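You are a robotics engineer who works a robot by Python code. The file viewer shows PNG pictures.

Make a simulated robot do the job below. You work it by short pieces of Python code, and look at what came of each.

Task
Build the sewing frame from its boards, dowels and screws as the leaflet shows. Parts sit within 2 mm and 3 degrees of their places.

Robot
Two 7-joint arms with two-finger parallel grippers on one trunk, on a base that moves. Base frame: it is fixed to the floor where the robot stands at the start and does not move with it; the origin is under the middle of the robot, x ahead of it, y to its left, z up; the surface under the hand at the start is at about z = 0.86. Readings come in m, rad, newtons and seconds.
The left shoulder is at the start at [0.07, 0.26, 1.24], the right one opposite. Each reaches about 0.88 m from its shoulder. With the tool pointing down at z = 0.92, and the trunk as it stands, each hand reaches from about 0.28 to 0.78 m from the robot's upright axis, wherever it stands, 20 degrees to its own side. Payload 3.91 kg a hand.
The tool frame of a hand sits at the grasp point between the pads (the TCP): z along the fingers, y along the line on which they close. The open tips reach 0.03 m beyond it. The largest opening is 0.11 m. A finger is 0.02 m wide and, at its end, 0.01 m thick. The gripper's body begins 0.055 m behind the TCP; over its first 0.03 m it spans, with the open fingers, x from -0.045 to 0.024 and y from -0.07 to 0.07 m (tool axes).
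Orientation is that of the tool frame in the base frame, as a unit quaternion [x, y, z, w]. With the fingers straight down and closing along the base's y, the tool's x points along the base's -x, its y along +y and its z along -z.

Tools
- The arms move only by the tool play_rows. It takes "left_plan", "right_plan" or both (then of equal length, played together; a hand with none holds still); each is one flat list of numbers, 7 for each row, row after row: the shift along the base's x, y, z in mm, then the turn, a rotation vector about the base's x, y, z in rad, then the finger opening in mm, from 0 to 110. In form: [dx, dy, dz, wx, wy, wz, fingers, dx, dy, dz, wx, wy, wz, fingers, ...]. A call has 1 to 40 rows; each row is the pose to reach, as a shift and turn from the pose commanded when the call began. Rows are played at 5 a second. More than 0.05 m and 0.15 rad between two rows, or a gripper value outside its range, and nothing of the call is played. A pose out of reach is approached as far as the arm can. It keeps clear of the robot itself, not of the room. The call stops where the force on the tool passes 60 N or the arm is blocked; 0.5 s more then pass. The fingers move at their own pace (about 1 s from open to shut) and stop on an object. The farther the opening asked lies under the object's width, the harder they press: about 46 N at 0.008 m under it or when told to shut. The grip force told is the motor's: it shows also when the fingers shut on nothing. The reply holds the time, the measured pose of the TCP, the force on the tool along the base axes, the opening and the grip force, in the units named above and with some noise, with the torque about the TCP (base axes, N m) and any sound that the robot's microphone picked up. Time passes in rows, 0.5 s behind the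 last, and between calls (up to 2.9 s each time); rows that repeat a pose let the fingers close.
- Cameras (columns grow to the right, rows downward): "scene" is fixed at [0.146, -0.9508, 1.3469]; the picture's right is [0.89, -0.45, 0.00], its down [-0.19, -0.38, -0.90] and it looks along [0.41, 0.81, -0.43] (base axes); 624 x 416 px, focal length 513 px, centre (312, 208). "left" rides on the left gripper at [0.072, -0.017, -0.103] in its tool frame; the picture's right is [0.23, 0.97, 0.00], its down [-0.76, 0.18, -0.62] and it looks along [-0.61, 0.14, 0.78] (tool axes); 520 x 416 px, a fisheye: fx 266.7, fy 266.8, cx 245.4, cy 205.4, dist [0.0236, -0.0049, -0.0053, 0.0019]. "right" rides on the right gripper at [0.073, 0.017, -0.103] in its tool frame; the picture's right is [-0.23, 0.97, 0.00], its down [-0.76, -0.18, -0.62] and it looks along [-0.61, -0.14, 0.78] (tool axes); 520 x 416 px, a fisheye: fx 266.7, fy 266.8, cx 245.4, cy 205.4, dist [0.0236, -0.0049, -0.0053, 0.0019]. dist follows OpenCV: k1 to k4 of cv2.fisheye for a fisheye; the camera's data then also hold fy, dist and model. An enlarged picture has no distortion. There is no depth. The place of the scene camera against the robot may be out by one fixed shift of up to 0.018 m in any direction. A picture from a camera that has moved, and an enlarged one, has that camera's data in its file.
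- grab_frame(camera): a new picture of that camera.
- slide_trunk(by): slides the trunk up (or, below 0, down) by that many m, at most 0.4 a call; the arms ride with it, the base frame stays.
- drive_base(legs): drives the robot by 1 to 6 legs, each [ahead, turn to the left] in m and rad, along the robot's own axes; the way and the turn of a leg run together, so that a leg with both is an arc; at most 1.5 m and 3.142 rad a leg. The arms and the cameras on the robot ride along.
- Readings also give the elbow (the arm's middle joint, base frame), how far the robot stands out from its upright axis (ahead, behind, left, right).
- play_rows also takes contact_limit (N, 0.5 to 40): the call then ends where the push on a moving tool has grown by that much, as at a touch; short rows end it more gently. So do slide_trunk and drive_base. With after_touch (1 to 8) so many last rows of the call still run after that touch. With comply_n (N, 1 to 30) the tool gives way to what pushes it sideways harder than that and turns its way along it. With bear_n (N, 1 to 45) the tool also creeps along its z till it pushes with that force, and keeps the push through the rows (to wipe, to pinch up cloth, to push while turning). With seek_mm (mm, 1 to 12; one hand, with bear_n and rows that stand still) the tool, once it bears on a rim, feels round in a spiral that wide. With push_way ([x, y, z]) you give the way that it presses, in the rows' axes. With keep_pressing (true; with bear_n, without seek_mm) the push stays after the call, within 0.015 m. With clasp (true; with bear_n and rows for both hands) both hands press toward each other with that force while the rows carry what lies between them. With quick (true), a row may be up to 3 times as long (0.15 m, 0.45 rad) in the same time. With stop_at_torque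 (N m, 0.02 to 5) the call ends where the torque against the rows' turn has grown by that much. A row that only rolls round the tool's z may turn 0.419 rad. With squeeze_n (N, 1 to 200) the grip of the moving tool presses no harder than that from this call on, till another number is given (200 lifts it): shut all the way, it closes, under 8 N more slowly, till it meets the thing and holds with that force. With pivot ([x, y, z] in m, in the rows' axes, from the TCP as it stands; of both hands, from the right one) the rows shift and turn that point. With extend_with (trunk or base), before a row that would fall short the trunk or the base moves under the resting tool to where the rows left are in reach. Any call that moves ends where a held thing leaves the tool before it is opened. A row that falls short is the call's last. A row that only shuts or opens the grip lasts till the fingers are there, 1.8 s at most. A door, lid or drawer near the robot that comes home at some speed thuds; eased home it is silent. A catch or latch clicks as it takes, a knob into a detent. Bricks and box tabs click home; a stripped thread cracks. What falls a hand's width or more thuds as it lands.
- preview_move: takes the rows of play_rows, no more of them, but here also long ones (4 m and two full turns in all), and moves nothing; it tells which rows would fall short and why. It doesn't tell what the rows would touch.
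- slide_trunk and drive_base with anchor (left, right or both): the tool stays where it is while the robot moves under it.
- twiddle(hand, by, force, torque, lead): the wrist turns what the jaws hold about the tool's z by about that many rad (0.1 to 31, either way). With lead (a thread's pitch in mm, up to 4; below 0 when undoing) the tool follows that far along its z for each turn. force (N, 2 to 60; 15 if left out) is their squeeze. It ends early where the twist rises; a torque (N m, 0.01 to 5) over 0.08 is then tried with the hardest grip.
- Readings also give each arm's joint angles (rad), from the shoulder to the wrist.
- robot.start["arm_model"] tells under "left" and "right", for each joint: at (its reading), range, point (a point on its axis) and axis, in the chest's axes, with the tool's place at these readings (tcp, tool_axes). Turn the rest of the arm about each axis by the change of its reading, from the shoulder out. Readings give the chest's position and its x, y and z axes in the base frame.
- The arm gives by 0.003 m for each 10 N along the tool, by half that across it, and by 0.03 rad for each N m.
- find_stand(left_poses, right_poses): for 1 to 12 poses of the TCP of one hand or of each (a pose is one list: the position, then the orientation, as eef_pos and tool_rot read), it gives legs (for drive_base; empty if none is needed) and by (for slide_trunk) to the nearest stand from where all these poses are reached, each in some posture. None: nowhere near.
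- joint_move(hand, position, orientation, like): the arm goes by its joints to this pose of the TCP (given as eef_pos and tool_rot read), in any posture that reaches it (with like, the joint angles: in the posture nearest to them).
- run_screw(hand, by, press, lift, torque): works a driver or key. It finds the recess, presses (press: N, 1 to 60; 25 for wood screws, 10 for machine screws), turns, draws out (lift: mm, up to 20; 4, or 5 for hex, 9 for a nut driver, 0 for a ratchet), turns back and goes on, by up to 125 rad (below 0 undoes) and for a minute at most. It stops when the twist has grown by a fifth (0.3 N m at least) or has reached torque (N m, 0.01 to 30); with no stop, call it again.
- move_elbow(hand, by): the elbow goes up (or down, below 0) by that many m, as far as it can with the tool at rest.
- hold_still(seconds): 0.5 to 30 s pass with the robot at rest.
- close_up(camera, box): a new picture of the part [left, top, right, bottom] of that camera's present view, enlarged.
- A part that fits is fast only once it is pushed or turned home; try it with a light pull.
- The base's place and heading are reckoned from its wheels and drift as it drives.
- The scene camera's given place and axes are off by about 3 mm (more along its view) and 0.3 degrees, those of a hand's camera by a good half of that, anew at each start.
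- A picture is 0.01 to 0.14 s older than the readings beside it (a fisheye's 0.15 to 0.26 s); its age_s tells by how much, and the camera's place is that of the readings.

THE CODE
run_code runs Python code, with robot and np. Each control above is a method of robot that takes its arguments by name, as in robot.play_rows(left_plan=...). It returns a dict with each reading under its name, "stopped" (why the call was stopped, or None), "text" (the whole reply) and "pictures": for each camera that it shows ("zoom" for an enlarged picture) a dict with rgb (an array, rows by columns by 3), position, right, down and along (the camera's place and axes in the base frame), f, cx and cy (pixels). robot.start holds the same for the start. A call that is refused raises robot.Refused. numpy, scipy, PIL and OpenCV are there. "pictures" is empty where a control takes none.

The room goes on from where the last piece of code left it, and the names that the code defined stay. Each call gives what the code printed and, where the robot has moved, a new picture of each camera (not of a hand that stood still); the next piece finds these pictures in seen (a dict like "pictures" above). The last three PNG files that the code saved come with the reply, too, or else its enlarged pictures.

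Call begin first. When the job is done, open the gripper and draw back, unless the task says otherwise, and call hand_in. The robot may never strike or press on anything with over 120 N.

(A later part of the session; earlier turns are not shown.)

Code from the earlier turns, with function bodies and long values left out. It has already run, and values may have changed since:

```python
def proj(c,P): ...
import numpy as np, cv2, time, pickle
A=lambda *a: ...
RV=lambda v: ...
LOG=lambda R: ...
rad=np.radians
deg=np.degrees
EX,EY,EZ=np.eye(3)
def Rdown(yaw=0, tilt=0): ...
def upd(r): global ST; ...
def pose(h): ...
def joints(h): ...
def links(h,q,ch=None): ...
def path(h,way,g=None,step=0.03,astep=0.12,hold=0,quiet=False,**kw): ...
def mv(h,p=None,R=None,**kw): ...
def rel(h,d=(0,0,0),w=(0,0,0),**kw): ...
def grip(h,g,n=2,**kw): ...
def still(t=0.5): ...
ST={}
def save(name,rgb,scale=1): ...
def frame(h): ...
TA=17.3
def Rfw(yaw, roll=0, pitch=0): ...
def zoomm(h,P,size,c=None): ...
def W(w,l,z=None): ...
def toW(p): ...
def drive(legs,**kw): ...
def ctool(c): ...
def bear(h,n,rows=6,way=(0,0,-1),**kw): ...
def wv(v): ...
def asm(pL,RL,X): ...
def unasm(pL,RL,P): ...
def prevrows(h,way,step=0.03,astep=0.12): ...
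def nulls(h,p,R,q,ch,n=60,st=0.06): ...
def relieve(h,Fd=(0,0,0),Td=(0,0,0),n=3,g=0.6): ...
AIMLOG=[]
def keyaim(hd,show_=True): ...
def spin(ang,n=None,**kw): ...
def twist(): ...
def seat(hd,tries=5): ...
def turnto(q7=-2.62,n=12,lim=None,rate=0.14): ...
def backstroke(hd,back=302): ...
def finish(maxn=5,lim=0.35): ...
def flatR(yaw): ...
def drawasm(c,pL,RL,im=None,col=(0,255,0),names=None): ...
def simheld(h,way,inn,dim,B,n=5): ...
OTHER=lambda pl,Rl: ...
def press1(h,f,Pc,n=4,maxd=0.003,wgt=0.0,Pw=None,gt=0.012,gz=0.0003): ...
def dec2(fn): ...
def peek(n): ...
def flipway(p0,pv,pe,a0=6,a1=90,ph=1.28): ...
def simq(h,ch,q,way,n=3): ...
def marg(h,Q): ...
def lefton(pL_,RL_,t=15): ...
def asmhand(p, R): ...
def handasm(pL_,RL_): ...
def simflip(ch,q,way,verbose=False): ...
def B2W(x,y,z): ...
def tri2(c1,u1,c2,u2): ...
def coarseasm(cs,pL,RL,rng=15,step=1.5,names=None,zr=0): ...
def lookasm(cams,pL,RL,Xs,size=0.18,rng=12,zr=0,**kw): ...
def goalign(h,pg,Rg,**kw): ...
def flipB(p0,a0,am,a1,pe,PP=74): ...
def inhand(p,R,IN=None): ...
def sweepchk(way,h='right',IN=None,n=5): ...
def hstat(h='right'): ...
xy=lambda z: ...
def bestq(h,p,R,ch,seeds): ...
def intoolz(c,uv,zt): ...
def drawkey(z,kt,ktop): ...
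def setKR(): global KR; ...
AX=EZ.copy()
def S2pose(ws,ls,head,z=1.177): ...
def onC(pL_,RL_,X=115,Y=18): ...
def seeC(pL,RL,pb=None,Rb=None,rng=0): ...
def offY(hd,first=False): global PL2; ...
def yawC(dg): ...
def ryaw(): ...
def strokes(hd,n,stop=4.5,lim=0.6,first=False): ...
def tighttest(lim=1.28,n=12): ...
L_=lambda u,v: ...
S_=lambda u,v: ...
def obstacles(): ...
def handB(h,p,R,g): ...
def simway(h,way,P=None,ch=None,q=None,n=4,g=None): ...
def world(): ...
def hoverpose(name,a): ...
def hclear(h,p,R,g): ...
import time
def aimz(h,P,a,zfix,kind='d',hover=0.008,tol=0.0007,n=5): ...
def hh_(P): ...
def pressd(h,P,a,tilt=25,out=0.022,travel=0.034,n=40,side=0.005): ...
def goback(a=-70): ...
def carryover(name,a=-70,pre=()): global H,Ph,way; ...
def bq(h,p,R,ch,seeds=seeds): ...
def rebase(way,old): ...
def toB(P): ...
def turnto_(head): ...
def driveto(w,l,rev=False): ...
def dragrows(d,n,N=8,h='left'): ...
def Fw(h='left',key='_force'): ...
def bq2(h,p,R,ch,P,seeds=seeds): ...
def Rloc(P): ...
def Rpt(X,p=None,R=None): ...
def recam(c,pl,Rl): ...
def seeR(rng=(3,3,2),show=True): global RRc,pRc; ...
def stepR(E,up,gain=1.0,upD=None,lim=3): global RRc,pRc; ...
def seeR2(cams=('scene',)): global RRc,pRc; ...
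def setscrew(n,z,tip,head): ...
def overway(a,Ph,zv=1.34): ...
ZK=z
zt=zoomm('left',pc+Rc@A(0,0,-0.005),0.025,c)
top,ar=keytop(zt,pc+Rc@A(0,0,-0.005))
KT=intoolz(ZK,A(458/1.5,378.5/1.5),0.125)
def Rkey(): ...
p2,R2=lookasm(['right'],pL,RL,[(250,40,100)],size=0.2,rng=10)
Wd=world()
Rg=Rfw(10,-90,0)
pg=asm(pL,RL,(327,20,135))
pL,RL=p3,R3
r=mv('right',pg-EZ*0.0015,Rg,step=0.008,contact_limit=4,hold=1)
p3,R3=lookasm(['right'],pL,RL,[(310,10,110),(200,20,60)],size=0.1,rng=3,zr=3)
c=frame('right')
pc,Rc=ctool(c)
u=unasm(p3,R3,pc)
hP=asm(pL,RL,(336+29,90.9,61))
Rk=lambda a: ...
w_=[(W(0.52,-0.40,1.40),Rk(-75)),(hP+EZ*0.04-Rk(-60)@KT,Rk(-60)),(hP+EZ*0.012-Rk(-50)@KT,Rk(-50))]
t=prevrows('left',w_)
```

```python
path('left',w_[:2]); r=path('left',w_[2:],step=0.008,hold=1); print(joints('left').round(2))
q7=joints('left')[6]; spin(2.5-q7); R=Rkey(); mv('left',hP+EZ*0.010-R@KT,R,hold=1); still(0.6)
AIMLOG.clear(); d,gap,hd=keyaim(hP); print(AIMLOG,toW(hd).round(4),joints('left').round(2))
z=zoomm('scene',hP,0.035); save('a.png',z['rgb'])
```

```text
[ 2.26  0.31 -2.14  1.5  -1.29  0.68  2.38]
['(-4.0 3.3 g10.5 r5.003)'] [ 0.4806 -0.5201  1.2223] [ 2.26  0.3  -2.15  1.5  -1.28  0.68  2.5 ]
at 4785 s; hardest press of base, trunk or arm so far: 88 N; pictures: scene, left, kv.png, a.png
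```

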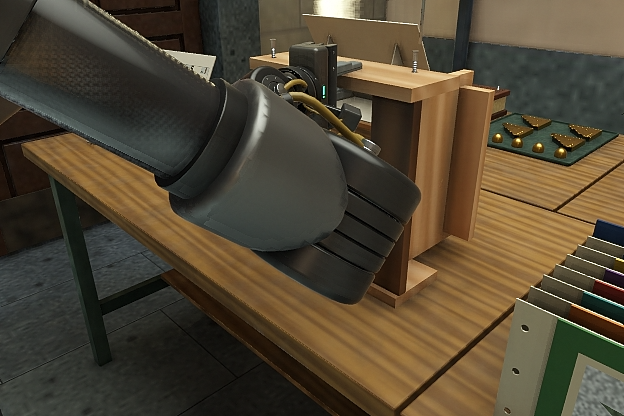

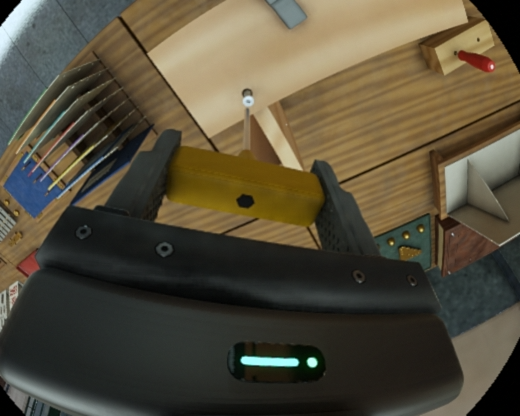

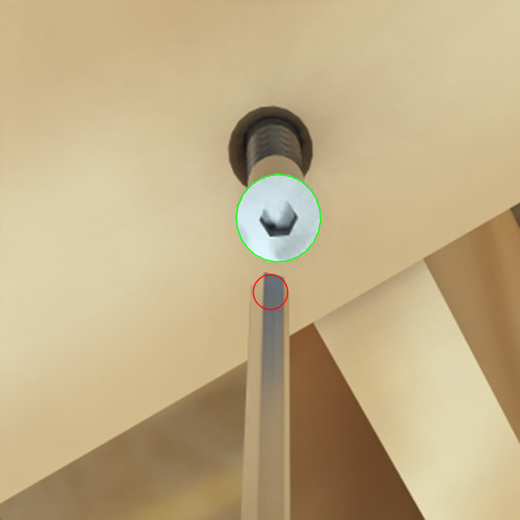

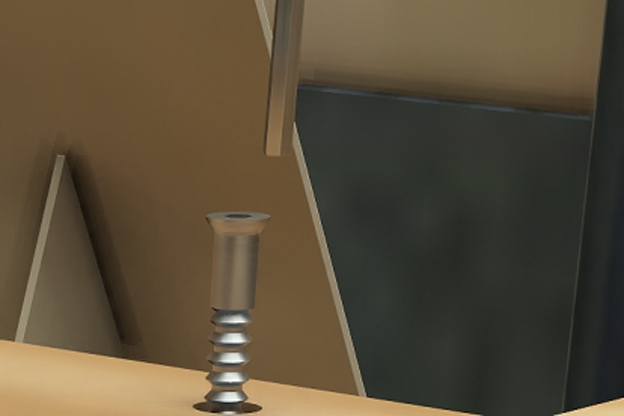

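```python
KT=intoolz(ZK,A(458/1.5,378.5/1.5),0.126); KTOP=intoolz(zt,proj(zt,top),-0.004); setKR(); print(KT.round(4),KTOP.round(4))
mv('left',hd+EZ*0.006-Rkey()@KT,Rkey(),step=0.004,hold=1)
hd=seat(hd)
z=zoomm('scene',hP,0.035); save('a.png',z['rgb'])
r=turnto(q7=-2.75,lim=0.6); print(Fw('right'),Fw('left'))
z=zoomm('scene',hP,0.035); save('b.png',z['rgb'])
```

```text
[-0.0004  0.0013  0.126 ] [-0.0022  0.     -0.004 ]
  aim 5 (0.1 -0.1 g3.6 r5.007)
  seat [1.4, (1.4, -0.02), (0.3, 0.01), (3.3, -0.02), (4.2, -0.01), (2.1, 0.0), (3.6, 0.16)]
  turned 3.92 sank 2.7 twist 0.21 qL [ 2.45  0.18 -2.58  1.66 -0.7   0.77 -2.53] qR [-0.1  -1.03] 
[-0.2 -5.2 -0.7] [-1.5  2.  11.9]
at 4807 s; hardest press of base, trunk or arm so far: 88 N; pictures: scene, left, kv.png, a.png, b.png
```

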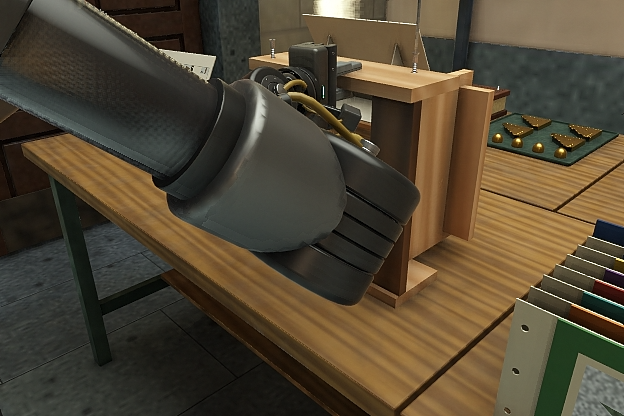

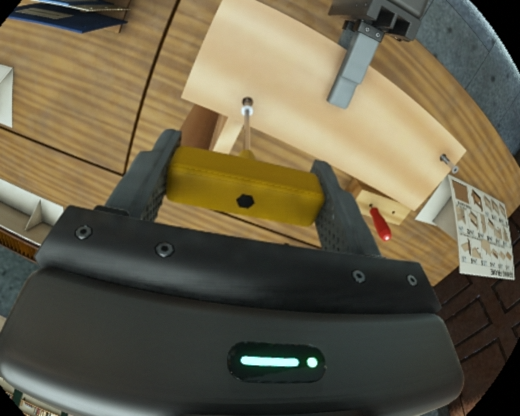

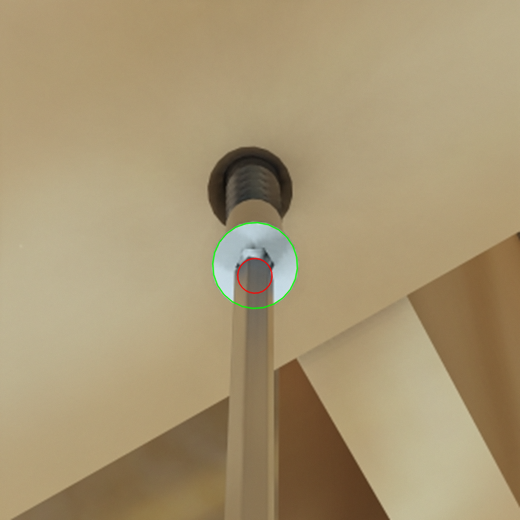

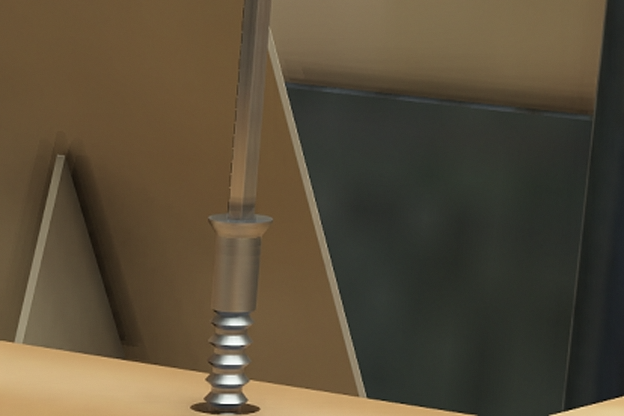

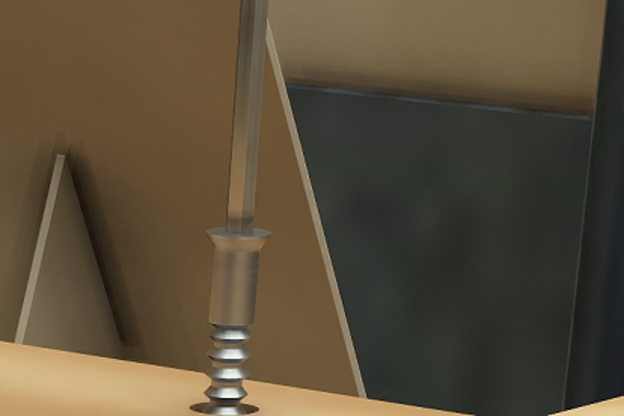

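```python
def elbowfix(q3=-2.08):
    q=joints('left')
    if q[2]>q3-0.12: return
    p,R=pose('left'); N=nulls('left',p,R,q,None,20,0.06); i=int(np.argmin([abs(x[2]-q3)+5*max(0,-1.42-x[4]) for x in N]))
    dz=float(links('left',N[i])[3][2]-links('left',q)[3][2])
    if abs(dz)>0.004:
        r=upd(robot.move_elbow(hand='left',by=dz)); print('  elbow %.3f'%dz,joints('left').round(2))
def outof(hd): return (hd[2]-ZR)*1000
ZR=1.1935
def strokesR(hd,n,stop=4.0,lim=0.6):
    for k in range(n):
        hd=backstroke(hd); elbowfix()
        if joints('left')[6]<1.9: spin(rad(60))
        hd=seat(hd); print('  out %.1f'%outof(hd))
        if outof(hd)<stop: return hd,True
        r=turnto(q7=-2.75,lim=lim); Fr=Fw('right')
        if r['stopped'] or twist()>1.3 or np.linalg.norm(Fr)>20 or joints('left')[1]<-0.05:
            print('check',Fr); return hd,False
    print('right',Fw('right')); return hd,False
t0=time.time(); hd,done=strokesR(hd,2); print(time.time()-t0)
```

```text
aim 5 (0.5 -0.0 g3.8 r4.973)
  seat [0.9, (2.8, 0.22)]
  out 25.0
  turned 4.86 sank 2.8 twist 0.22 qL [ 2.44  0.16 -2.58  1.64 -0.71  0.78 -2.52] qR [-0.1  -1.03] 
  aim 3 (0.4 0.0 g3.9 r4.973)
  seat [4.5, (4.6, 0.32)]
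  out 23.5
  turned 4.83 sank 1.7 twist 0.39 qL [ 2.44  0.17 -2.58  1.64 -0.7   0.78 -2.51] qR [-0.1  -1.04] 
right [ 3.6 -3.5  0.7]
253.7264597415924
at 4862 s; hardest press of base, trunk or arm so far: 88 N; pictures: scene, left, kv.png
```

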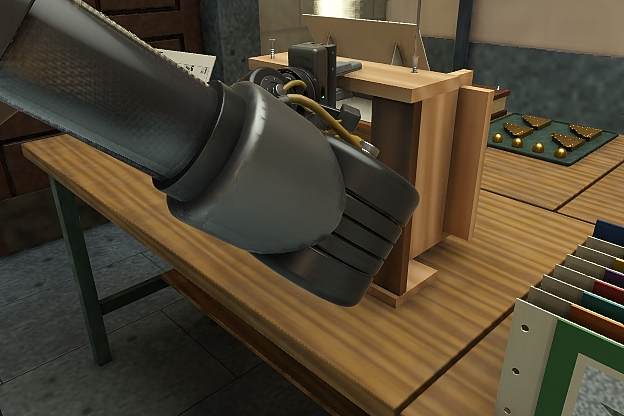

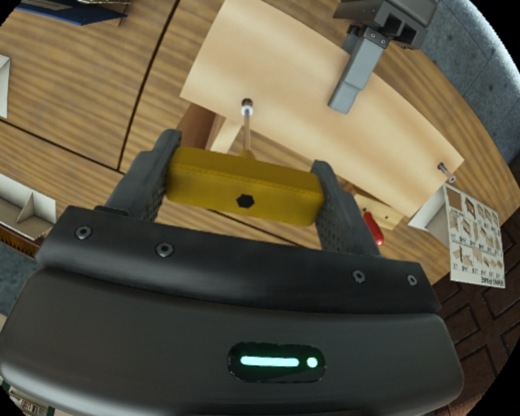

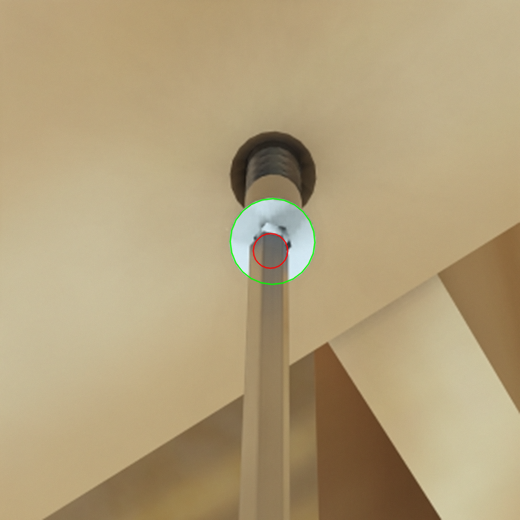

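```python
t0=time.time(); hd,done=strokesR(hd,4); print(time.time()-t0)
```

```text
aim 4 (-0.0 -0.3 g3.7 r4.994)
  seat [3.2, (3.2, 0.11), (2.9, 0.13)]
  out 21.2
  turned 4.69 sank 2.8 twist 0.43 qL [ 2.43  0.18 -2.58  1.64 -0.7   0.78 -2.53] qR [-0.1  -1.03] 
  aim 2 (-0.2 -0.0 g4.7 r4.992)
  seat [3.4, (3.7, 0.47)]
  out 18.8
  turned 4.85 sank 2.2 twist 0.62 qL [ 2.43  0.17 -2.58  1.66 -0.7   0.75 -2.51] qR [-0.1  -1.04] 
  aim 2 (0.1 0.0 g4.6 r4.962)
  seat [4.7, (4.8, 0.56)]
  out 16.7
  turned 4.88 sank 1.5 twist 0.61 qL [ 2.43  0.16 -2.58  1.66 -0.7   0.75 -2.53] qR [-0.1  -1.04] 
  aim 4 (-0.4 -0.2 g4.3 r5.002)
  seat [2.4, (2.4, 0.64)]
  out 13.7
  turned 4.83 sank 2.6 twist 0.69 qL [ 2.42  0.18 -2.58  1.66 -0.7   0.75 -2.51] qR [-0.1  -1.04] 
right [ 1.2 -4.1  0.1]
590.6317133903503
at 4968 s; hardest press of base, trunk or arm so far: 88 N; pictures: scene, left, kv.png
```

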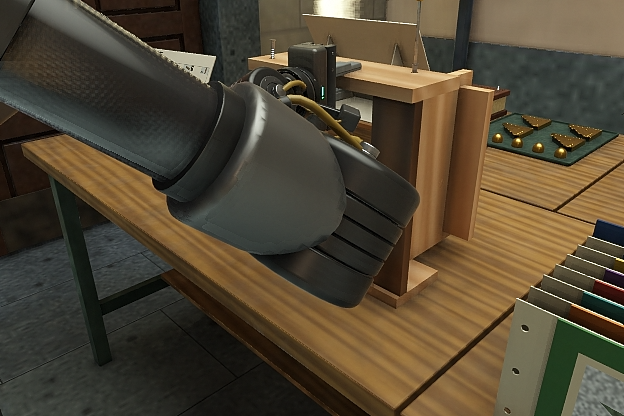

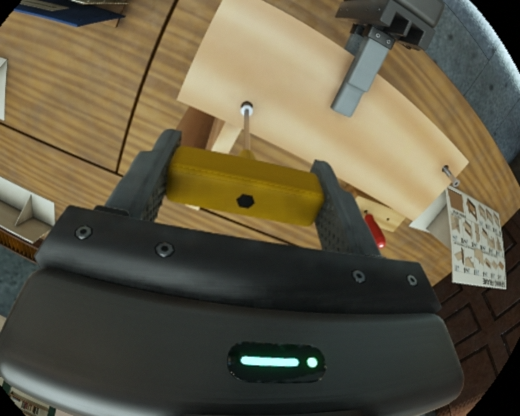

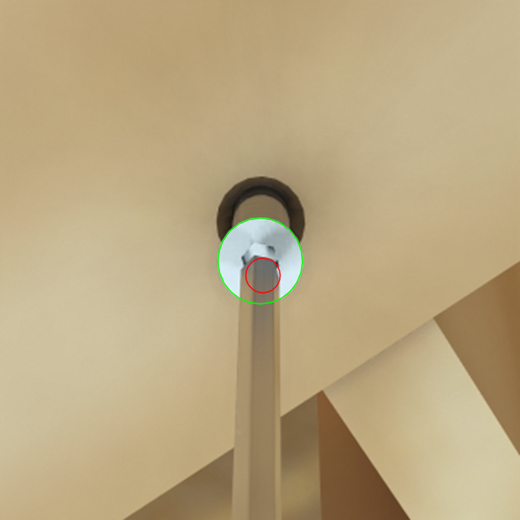

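```python
t0=time.time(); hd,done=strokesR(hd,4,stop=4.0); print(time.time()-t0,done)
z=zoomm('scene',W(*toW(hd)[:2],1.2),0.03); save('a.png',z['rgb'])
```

```text
  aim 2 (0.1 0.3 g4.0 r5.027)
  seat [2.8, (3.8, 0.7)]
  out 12.1
  turned 4.86 sank 3.2 twist 0.84 qL [ 2.42  0.17 -2.58  1.67 -0.7   0.74 -2.51] qR [-0.09 -1.04] 
  aim 5 (0.1 0.1 g4.1 r5.003)
  seat [4.2, (3.2, 0.82)]
  out 9.4
  turned 4.87 sank 2.6 twist 0.84 qL [ 2.41  0.17 -2.58  1.66 -0.7   0.74 -2.52] qR [-0.1  -1.04] 
  aim 4 (-0.2 -0.4 g4.2 r4.983)
  seat [3.3, (3.9, 0.87)]
  out 7.6
  turned 4.84 sank 3.7 twist 0.93 qL [ 2.41  0.18 -2.57  1.67 -0.69  0.73 -2.51] qR [-0.1  -1.04] 
  aim 6 (-0.0 0.2 g4.1 r5.000)
  seat [3.9, (4.0, 0.95)]
  out 4.4
  [left] stopped in row 1 (left hand): the torque grew by the amount asked; the commanded pose is now the measured one
  turned 0.00 sank 0.0 twist -0.00 qL [ 2.2   0.35 -2.11  1.6  -1.24  0.56  2.36] qR [-0.1  -1.05] stopped in row 1 (left hand): the torque grew by the amount asked; the commanded pose is now the measured one
check [ 0.3  1.  -0.8]
603.989363193512 False
at 5071 s; hardest press of base, trunk or arm so far: 88 N; pictures: scene, left, kv.png, a.png
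```

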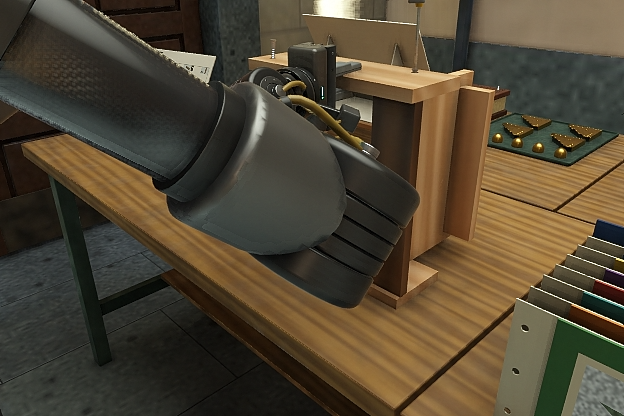

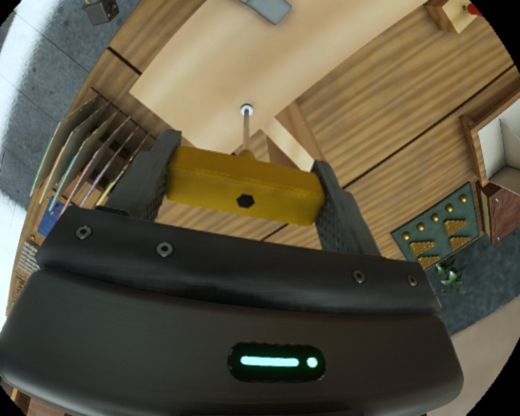

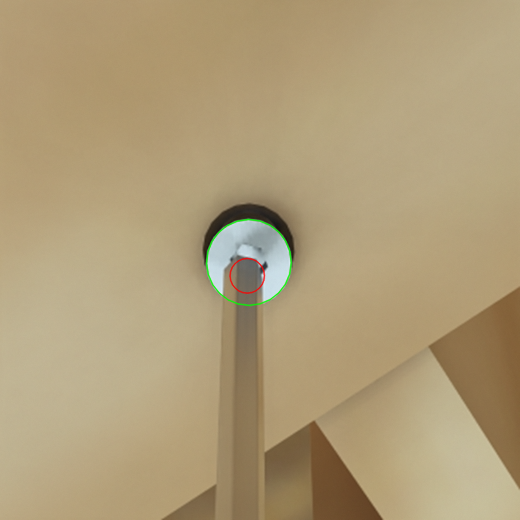

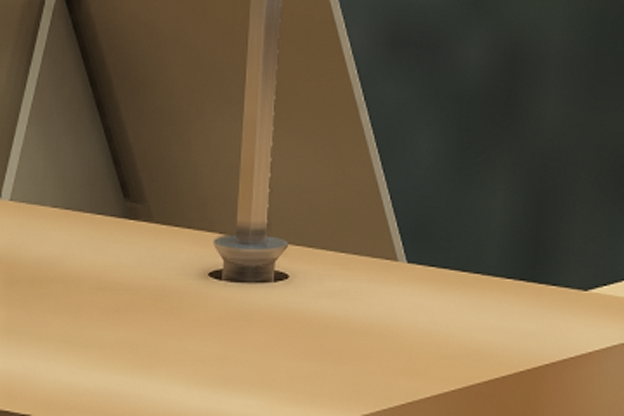

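```python
def turn2(q7,lim=0.5,rate=0.14,n=12):
    bear('left',n,3,way=-AX)
    for i in range(4):
        if twist()>0.75: break
        spin(-0.07,2,bear_n=n)
    t0=twist(); z0=pose('left')[0]@AX; q0=joints('left')[6]; a=q0-q7
    r=spin(-a,min(40,int(np.ceil(a/rate))),bear_n=n,stop_at_torque=lim)
    print('  t0 %.2f turned %.2f sank %.1f twist %.2f'%(t0,q0-joints('left')[6],(z0-pose('left')[0]@AX)*1000,twist()),'qL',joints('left').round(2),r['stopped'] or '')
    return r
r=turn2(-2.75,lim=0.55)
z=zoomm('scene',W(*toW(hd)[:2],1.2),0.03); save('a.png',z['rgb'])
```

```text
t0 0.90 turned 4.84 sank 3.0 twist 1.01 qL [ 2.4   0.17 -2.57  1.67 -0.69  0.72 -2.52]
at 5081 s; hardest press of base, trunk or arm so far: 88 N; pictures: scene, left, a.png
```

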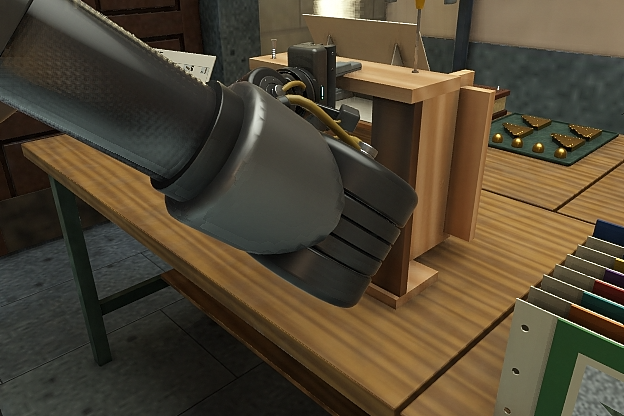

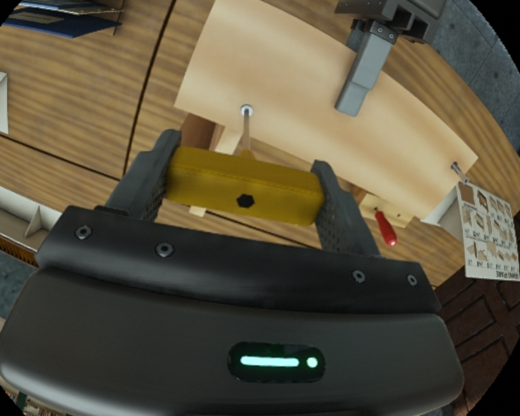

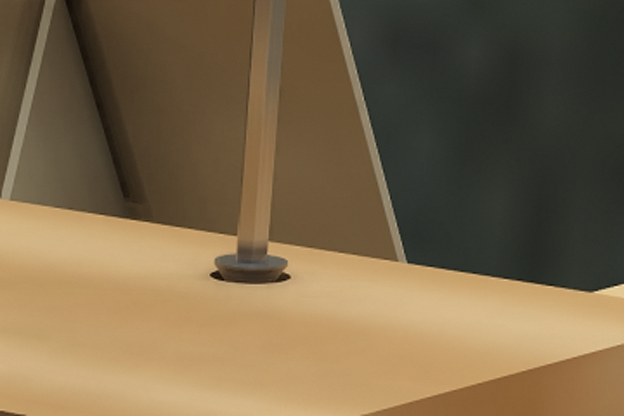

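```python
hd=backstroke(hd); hd=seat(hd); print('out %.1f'%outof(hd),joints('left')[6])
r=turn2(joints('left')[6]-2.6,lim=0.4,rate=0.1)
z=zoomm('scene',W(*toW(hd)[:2],1.2),0.03); save('a.png',z['rgb'])
```

```text
aim 2 (0.3 -0.2 g3.6 r4.951)
  seat [4.6, (2.1, 1.01)]
out 1.5 2.334
  t0 1.02 turned 2.48 sank 2.7 twist 1.06 qL [ 2.33  0.22 -2.44  1.59 -0.9   0.74 -0.15]
at 5103 s; hardest press of base, trunk or arm so far: 88 N; pictures: scene, left, kv.png, a.png
```

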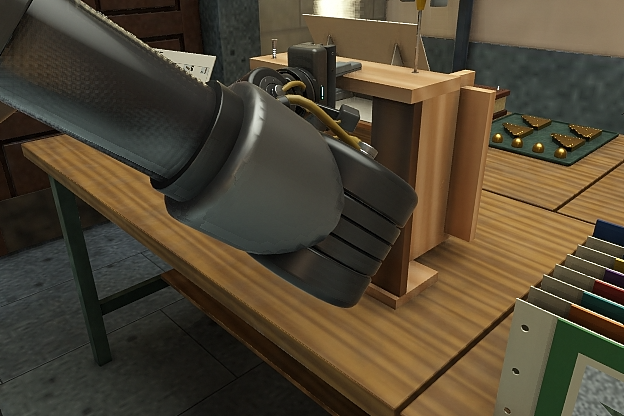

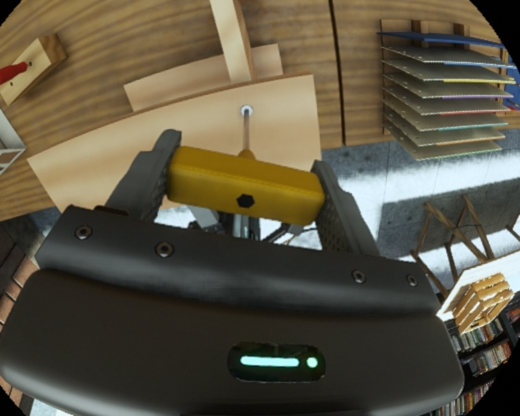

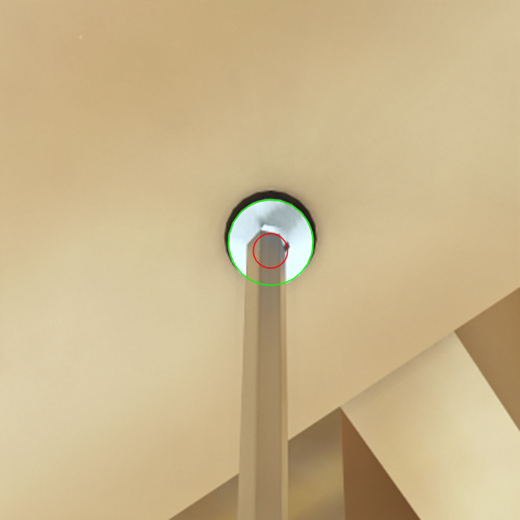

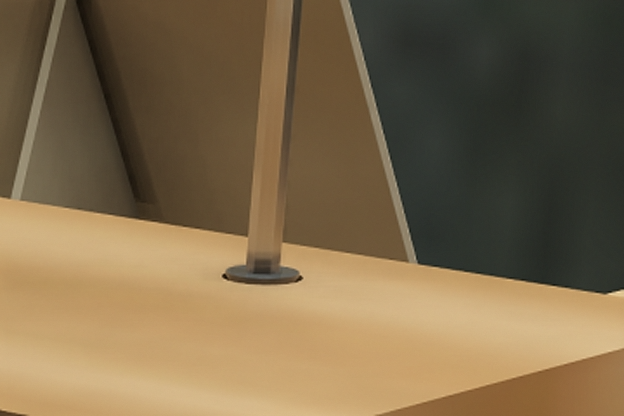

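```python
r=finish(); print(r['stopped'],twist(),Fw('right'),Fw('left'))
z=zoomm('scene',W(*toW(hd)[:2],1.2),0.03); save('a.png',z['rgb'])
```

```text
turned 0.71 sank 1.3 twist 1.01 qL [ 2.37  0.16 -2.55  1.61 -0.75  0.76 -0.87] qR [-0.1  -1.05] 
  turned 0.77 sank -1.2 twist 1.09 qL [ 2.39  0.16 -2.57  1.64 -0.7   0.75 -1.63] qR [-0.1  -1.05] 
  [left] stopped in row 5 (left hand): the torque grew by the amount asked; the commanded pose is now the measured one
  turned 0.10 sank 0.7 twist 0.23 qL [ 2.38  0.16 -2.57  1.63 -0.71  0.76 -1.74] qR [-0.1  -1.05] stopped in row 5 (left hand): the torque grew by the amount asked; the commanded pose is now the measured one
stopped in row 5 (left hand): the torque grew by the amount asked; the commanded pose is now the measured one 0.23095041302772093 [1.3 3.5 0.5] [-0.   1.2  1.1]
at 5124 s; hardest press of base, trunk or arm so far: 88 N; pictures: scene, left, a.png
```

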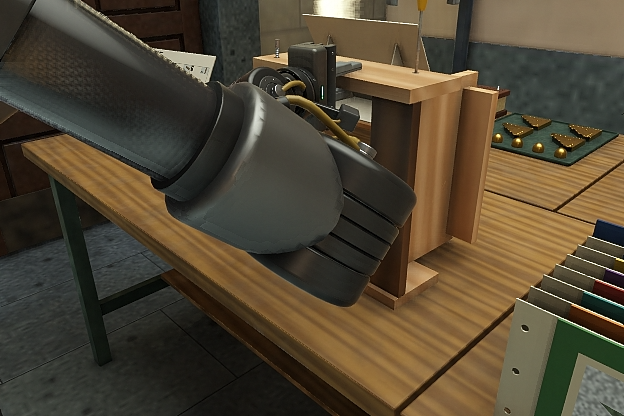

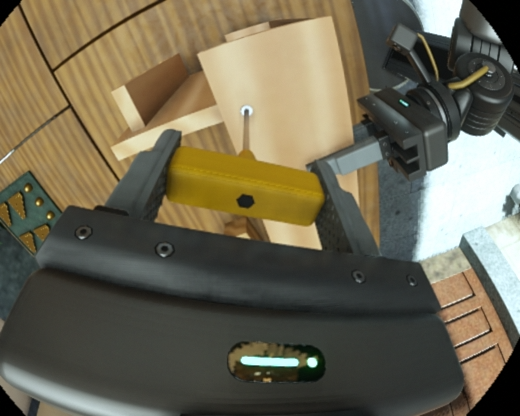

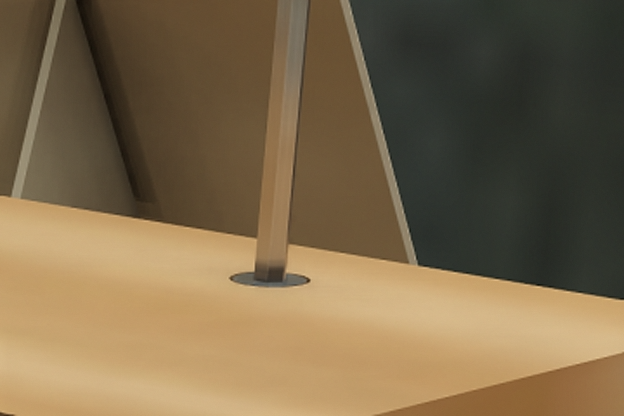

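```python
bear('left',14,4,way=-AX); ok=tighttest(); print(ok,Fw('right'),wv(A(ST['right_wrist_torque'])).round(2),joints('left')[6])
```

```text
twist [0.42, 0.71, 1.04, 1.1, 1.45]
True [ 4.7  3.9 -0.5] [0.3  0.61 0.28] -1.791
at 5131 s; hardest press of base, trunk or arm so far: 88 N; pictures: scene, left
```

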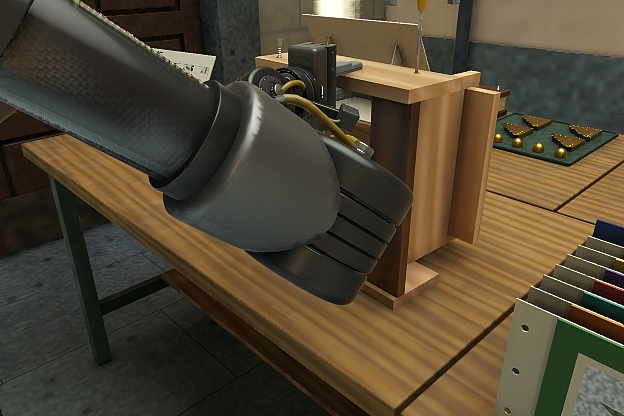

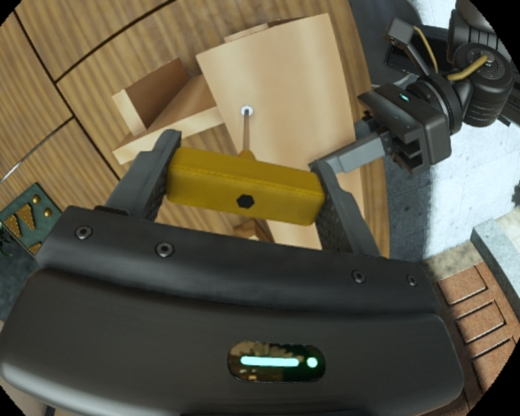

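```python
spin(rad(3.5),2); print(twist()); rel('left',EZ*0.012,step=0.004); rel('left',EZ*0.06); print(ST['left_finger_gap'])
relieve('right'); grip('right',50,2); still(0.8)
c=frame('left'); z=zoomm('left',W(*toW(hd)[:2],1.194),0.015,c); save('b.png',z['rgb'])
best_=None
p2,R2=pL.copy(),RV(EZ*rad(-3.5))@RL; p2=p2+asm(pL,RL,(336,91,61))-asm(p2,R2,(336,91,61))
p2,R2=lookasm(['left','right'],p2,R2,[(300,50,130)],size=0.2,rng=8,zr=2)
```

```text
-0.002382890886565963
0.0755
  strain [-0.5  2.9  0.6] [-0.05  0.06 -0.33]
  strain [0.1 3.  0.4] [-0.14  0.08 -0.36]
  strain [1.  1.3 1.6] [-0.14  0.17  0.29]
  coarse [-7.7 -2.8 -0.5]
  asm shift [-0.3 -0.  -0.1] turn [ 0.26 -0.26  0.65] C:2/49 D:122/253 F:162/333 L:26/168 P:59/115 R:174/308 | L [ 0.4472 -0.422   0.8685] X [-0.006 -0.003  1.   ] Y [ 0.999 -0.04   0.006]
at 5140 s; hardest press of base, trunk or arm so far: 88 N; pictures: scene, right, left, b.png, a.png
```

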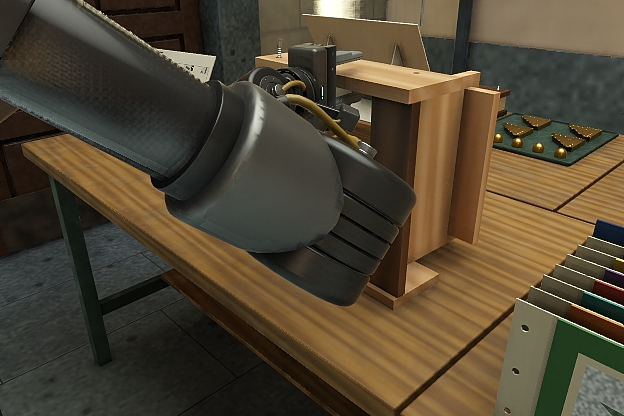

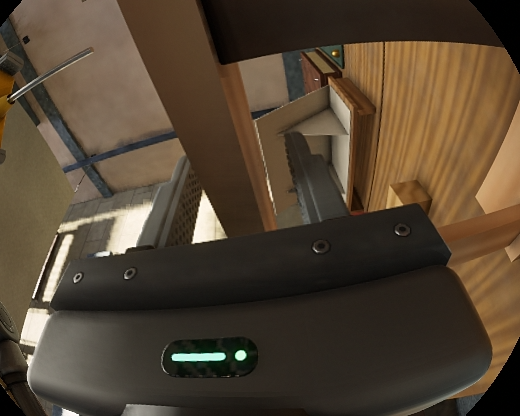

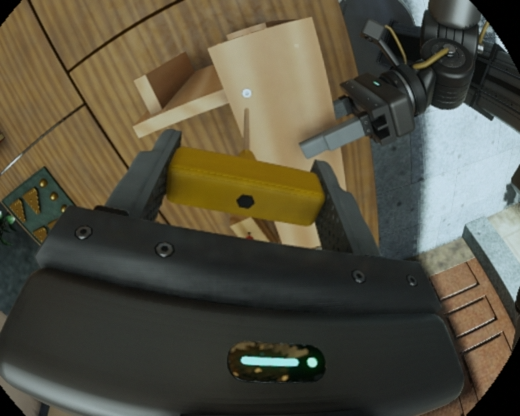

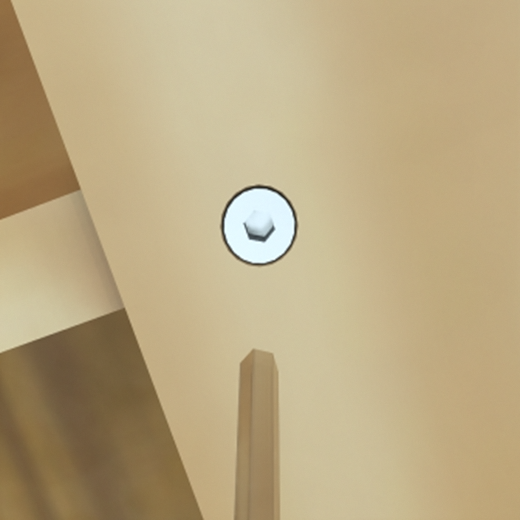

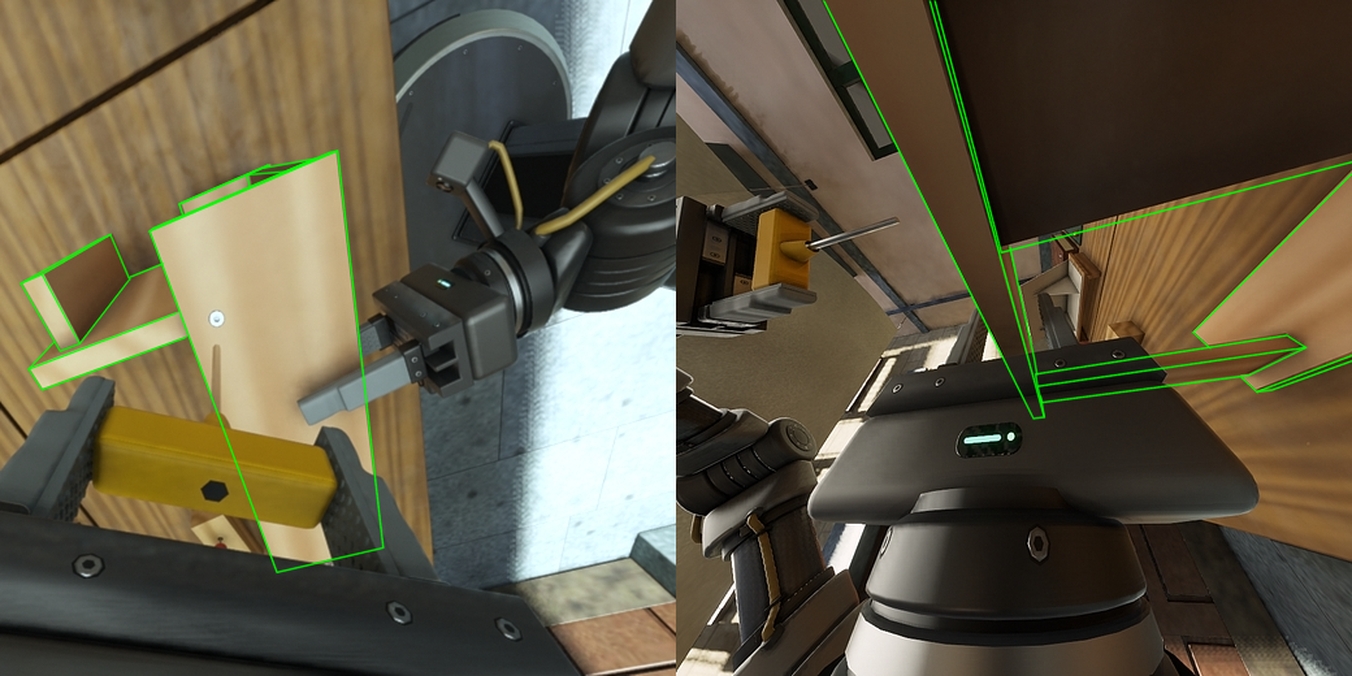

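```python
pL,RL=p2,flatR(-2.3); Wd=world()
rel('right',-pose('right')[1][:,2]*0.07,step=0.015)
R=Rkey(); w_=[(W(0.46,-0.36,1.39),RV(EZ*1.2)@R),(W(0.45,-0.32,1.39),RV(EZ*2.4)@R)]
simway('left',w_,Wd); t=prevrows('left',w_); print(t); assert t.startswith('every'); path('left',w_)
drive([(0,rad(20))],anchor='both'); drive([(-0.03,0)],anchor='both'); still(0.6)
print(joints('left').round(2),joints('right').round(2),toW(A(ST['right_elbow'])).round(2))
p2,R2=lookasm(['left','right'],pL,RL,[(300,40,150)],size=0.2,rng=8,zr=2)
```

```text
[ 0.46 -0.36  1.39] q [ 2.5   0.68 -2.16  1.93 -1.42  0.66 -0.89] err 0.000 arm 0.274 hand 0.158
   [ 0.45 -0.32  1.39] q [ 2.58  0.78 -2.2   2.02 -1.44  0.68  0.3 ] err 0.000 arm 0.279 hand 0.164
every row is in reach
drive  (array([-0.1036, -0.3804]), -13.36, 1.4152)
drive  (array([-0.1348, -0.3715]), -13.02, 1.4145)
[ 2.38  0.24 -2.24  1.52 -1.2   0.81  0.04] [ 0.61  0.18 -1.61  2.11  1.39 -0.67 -1.74] [ 0.08 -0.72  1.1 ]
  coarse [1.7 2.1 1. ]
  asm shift [-0.6 -0.5 -0.3] turn [0.01 0.12 0.21] C:9/115 D:41/106 F:1/47 L:153/294 P:133/239 R:267/529 | L [ 0.4483 -0.4205  0.8692] X [ 0.002 -0.     1.   ] Y [ 0.999 -0.036 -0.002]
at 5152 s; hardest press of base, trunk or arm so far: 88 N; pictures: scene, right, left, a.png
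```

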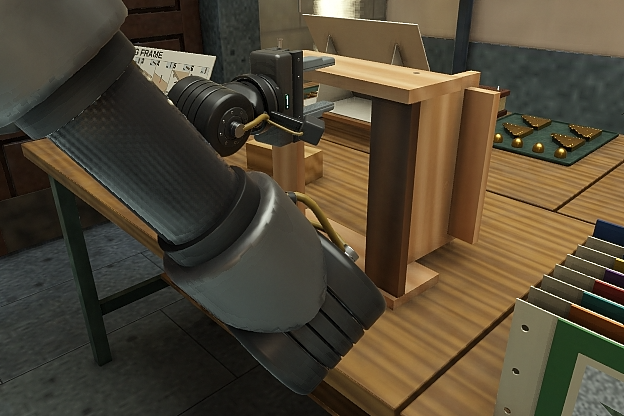

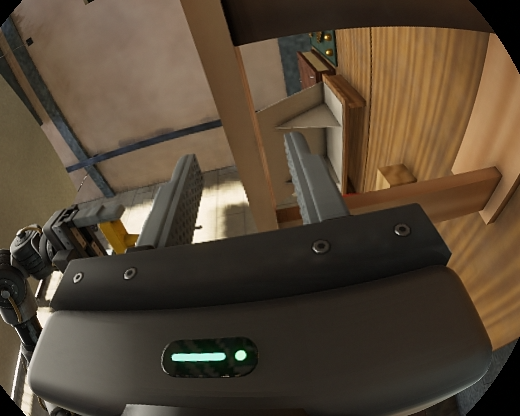

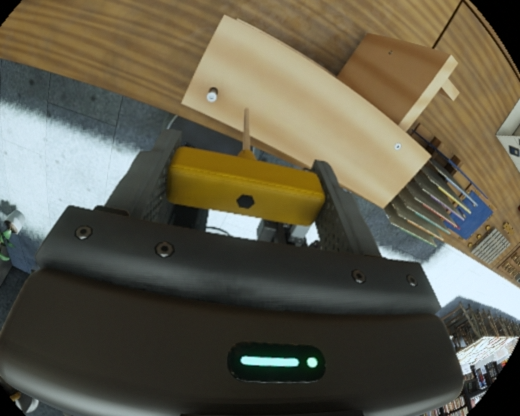

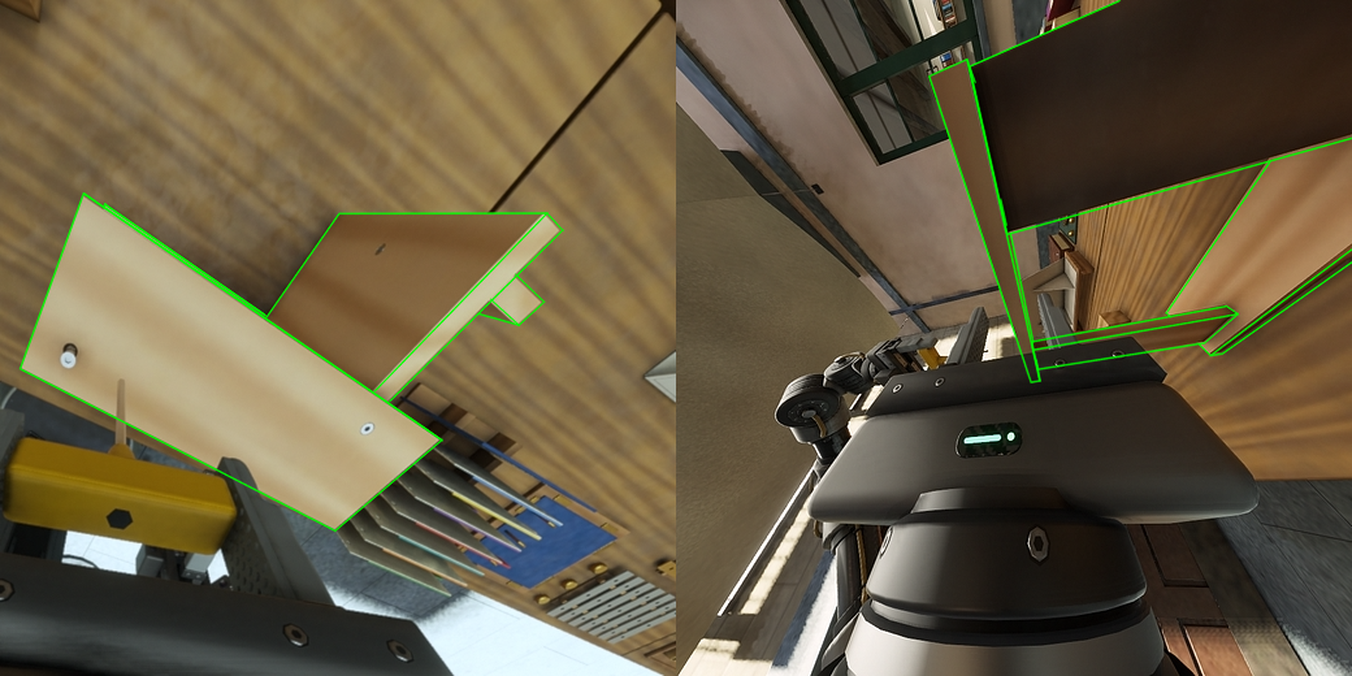

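```python
pL,RL=p2,flatR(-2.1); Wd=world()
Rg=Rfw(8,-90,0); pg=asm(pL,RL,(327,20,125)); pg[2]=1.1875
mv('right',pg-Rg[:,2]*0.07,Rg); r=mv('right',pg,Rg,step=0.008,contact_limit=4,hold=1); assert r['stopped'] is None
still(0.6); p3,R3=lookasm(['right'],pL,RL,[(310,10,100),(200,20,60)],size=0.1,rng=3,zr=3)
c=frame('right'); pc,Rc=ctool(c); u=unasm(p3,R3,pc); print(u.round(1),joints('right').round(2))
rel('right',EZ*(327-u[0])*0.001,hold=1); grip('right',28,2); grip('right',0,2); relieve('right')
hC=asm(pL,RL,(365,29.2,302)); hC[2]=1.2225
R=Rkey(); spin(2.5-joints('left')[6]); R=Rkey(); mv('left',hC+EZ*0.035-R@KT,R); mv('left',hC+EZ*0.010-R@KT,R,step=0.008,hold=1); still(0.6)
AIMLOG.clear(); d,gap,hd=keyaim(hC); print(AIMLOG,toW(hd).round(4),joints('left').round(2))
```

```text
coarse [ 1.  -1.9  0. ]
  asm shift [1.1 0.3 0.5] turn [-0.05  0.24 -0.18] C:33/86 D:118/118 L:88/147 R:187/224 | L [ 0.4504 -0.422   0.8697] X [0.004 0.001 1.   ] Y [ 0.999 -0.04  -0.004]
[326.   16.8 127.1] [ 0.62  0.15 -1.42  1.89  1.07 -0.68 -1.48]
  strain [-0.7  0.   0.3] [ 0.15 -0.14  0.11]
['(1.6 -0.6 g13.3 r4.964)'] [ 0.4287 -0.2831  1.2208] [ 2.33  0.43 -2.11  1.75 -1.25  0.63  2.59]
at 5167 s; hardest press of base, trunk or arm so far: 88 N; pictures: scene, right, left, a.png, kv.png
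```

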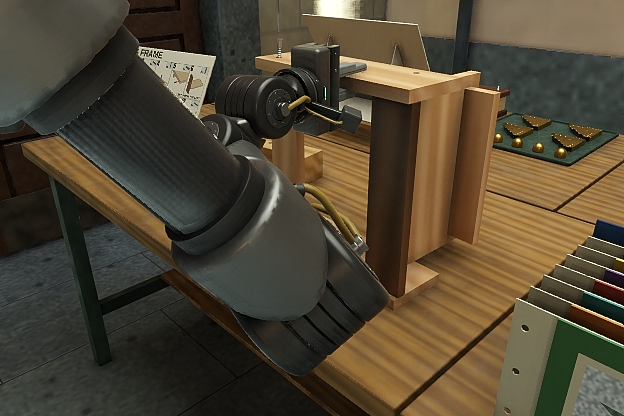

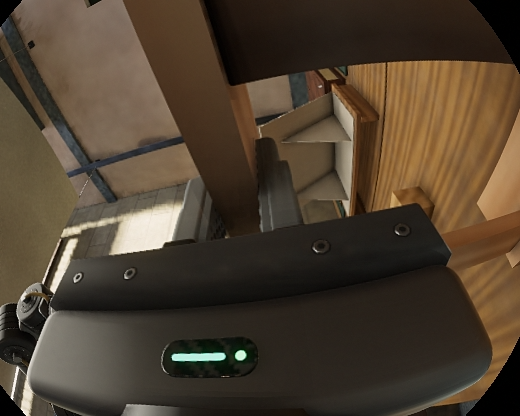

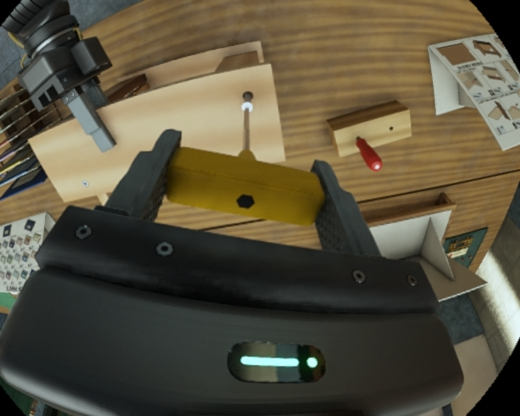

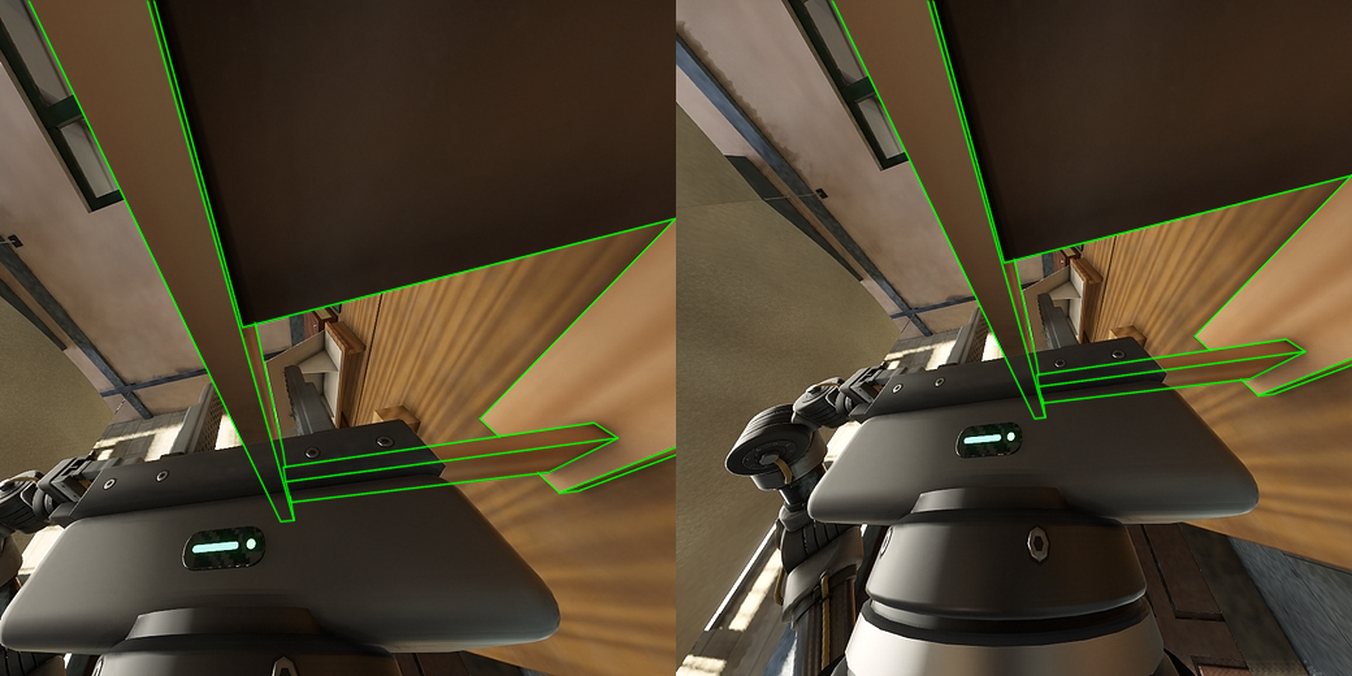

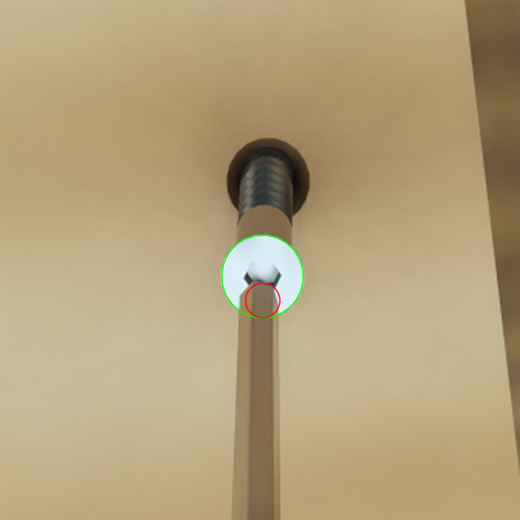

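```python
hd=seat(hd); r=turnto(q7=-2.75,lim=0.6); print(Fw('right'),Fw('left'))
z=zoomm('scene',W(*toW(hd)[:2],1.21),0.035); save('a.png',z['rgb'])
assert r['stopped'] is None
hd,done=strokesR(hd,2)
z=zoomm('scene',W(*toW(hd)[:2],1.21),0.035); save('b.png',z['rgb'])
```

```text
aim 6 (-0.2 0.3 g3.9 r5.036)
  not seated [-1.4, (-2.3, 0.02), (-2.4, -0.01), (-2.4, 0.01), (-1.9, -0.03), (-1.4, 0.01), (-1.5, 0.02)]
  aim 3 (0.0 0.1 g4.5 r4.974)
  seat [1.4, (2.3, 0.17)]
  turned 4.98 sank 1.3 twist 0.24 qL [ 2.53  0.23 -2.58  1.83 -0.68  0.71 -2.57] qR [ 0.15 -1.48] 
[ 2.8  0.3 -0.5] [-0.4  1.4  9.7]
  aim 2 (0.0 0.1 g4.8 r5.011)
  seat [1.9, (3.4, 0.24)]
  out 26.8
  turned 4.92 sank 1.3 twist 0.31 qL [ 2.52  0.24 -2.57  1.84 -0.7   0.7  -2.57] qR [ 0.15 -1.48] 
  aim 2 (-0.2 -0.1 g5.1 r4.991)
  seat [3.1, (3.2, 0.29)]
  out 23.8
  turned 4.93 sank 1.4 twist 0.40 qL [ 2.51  0.25 -2.57  1.83 -0.7   0.7  -2.58] qR [ 0.15 -1.48] 
right [1.1 0.1 0.6]
at 5251 s; hardest press of base, trunk or arm so far: 88 N; pictures: scene, left, a.png, kv.png, b.png
```

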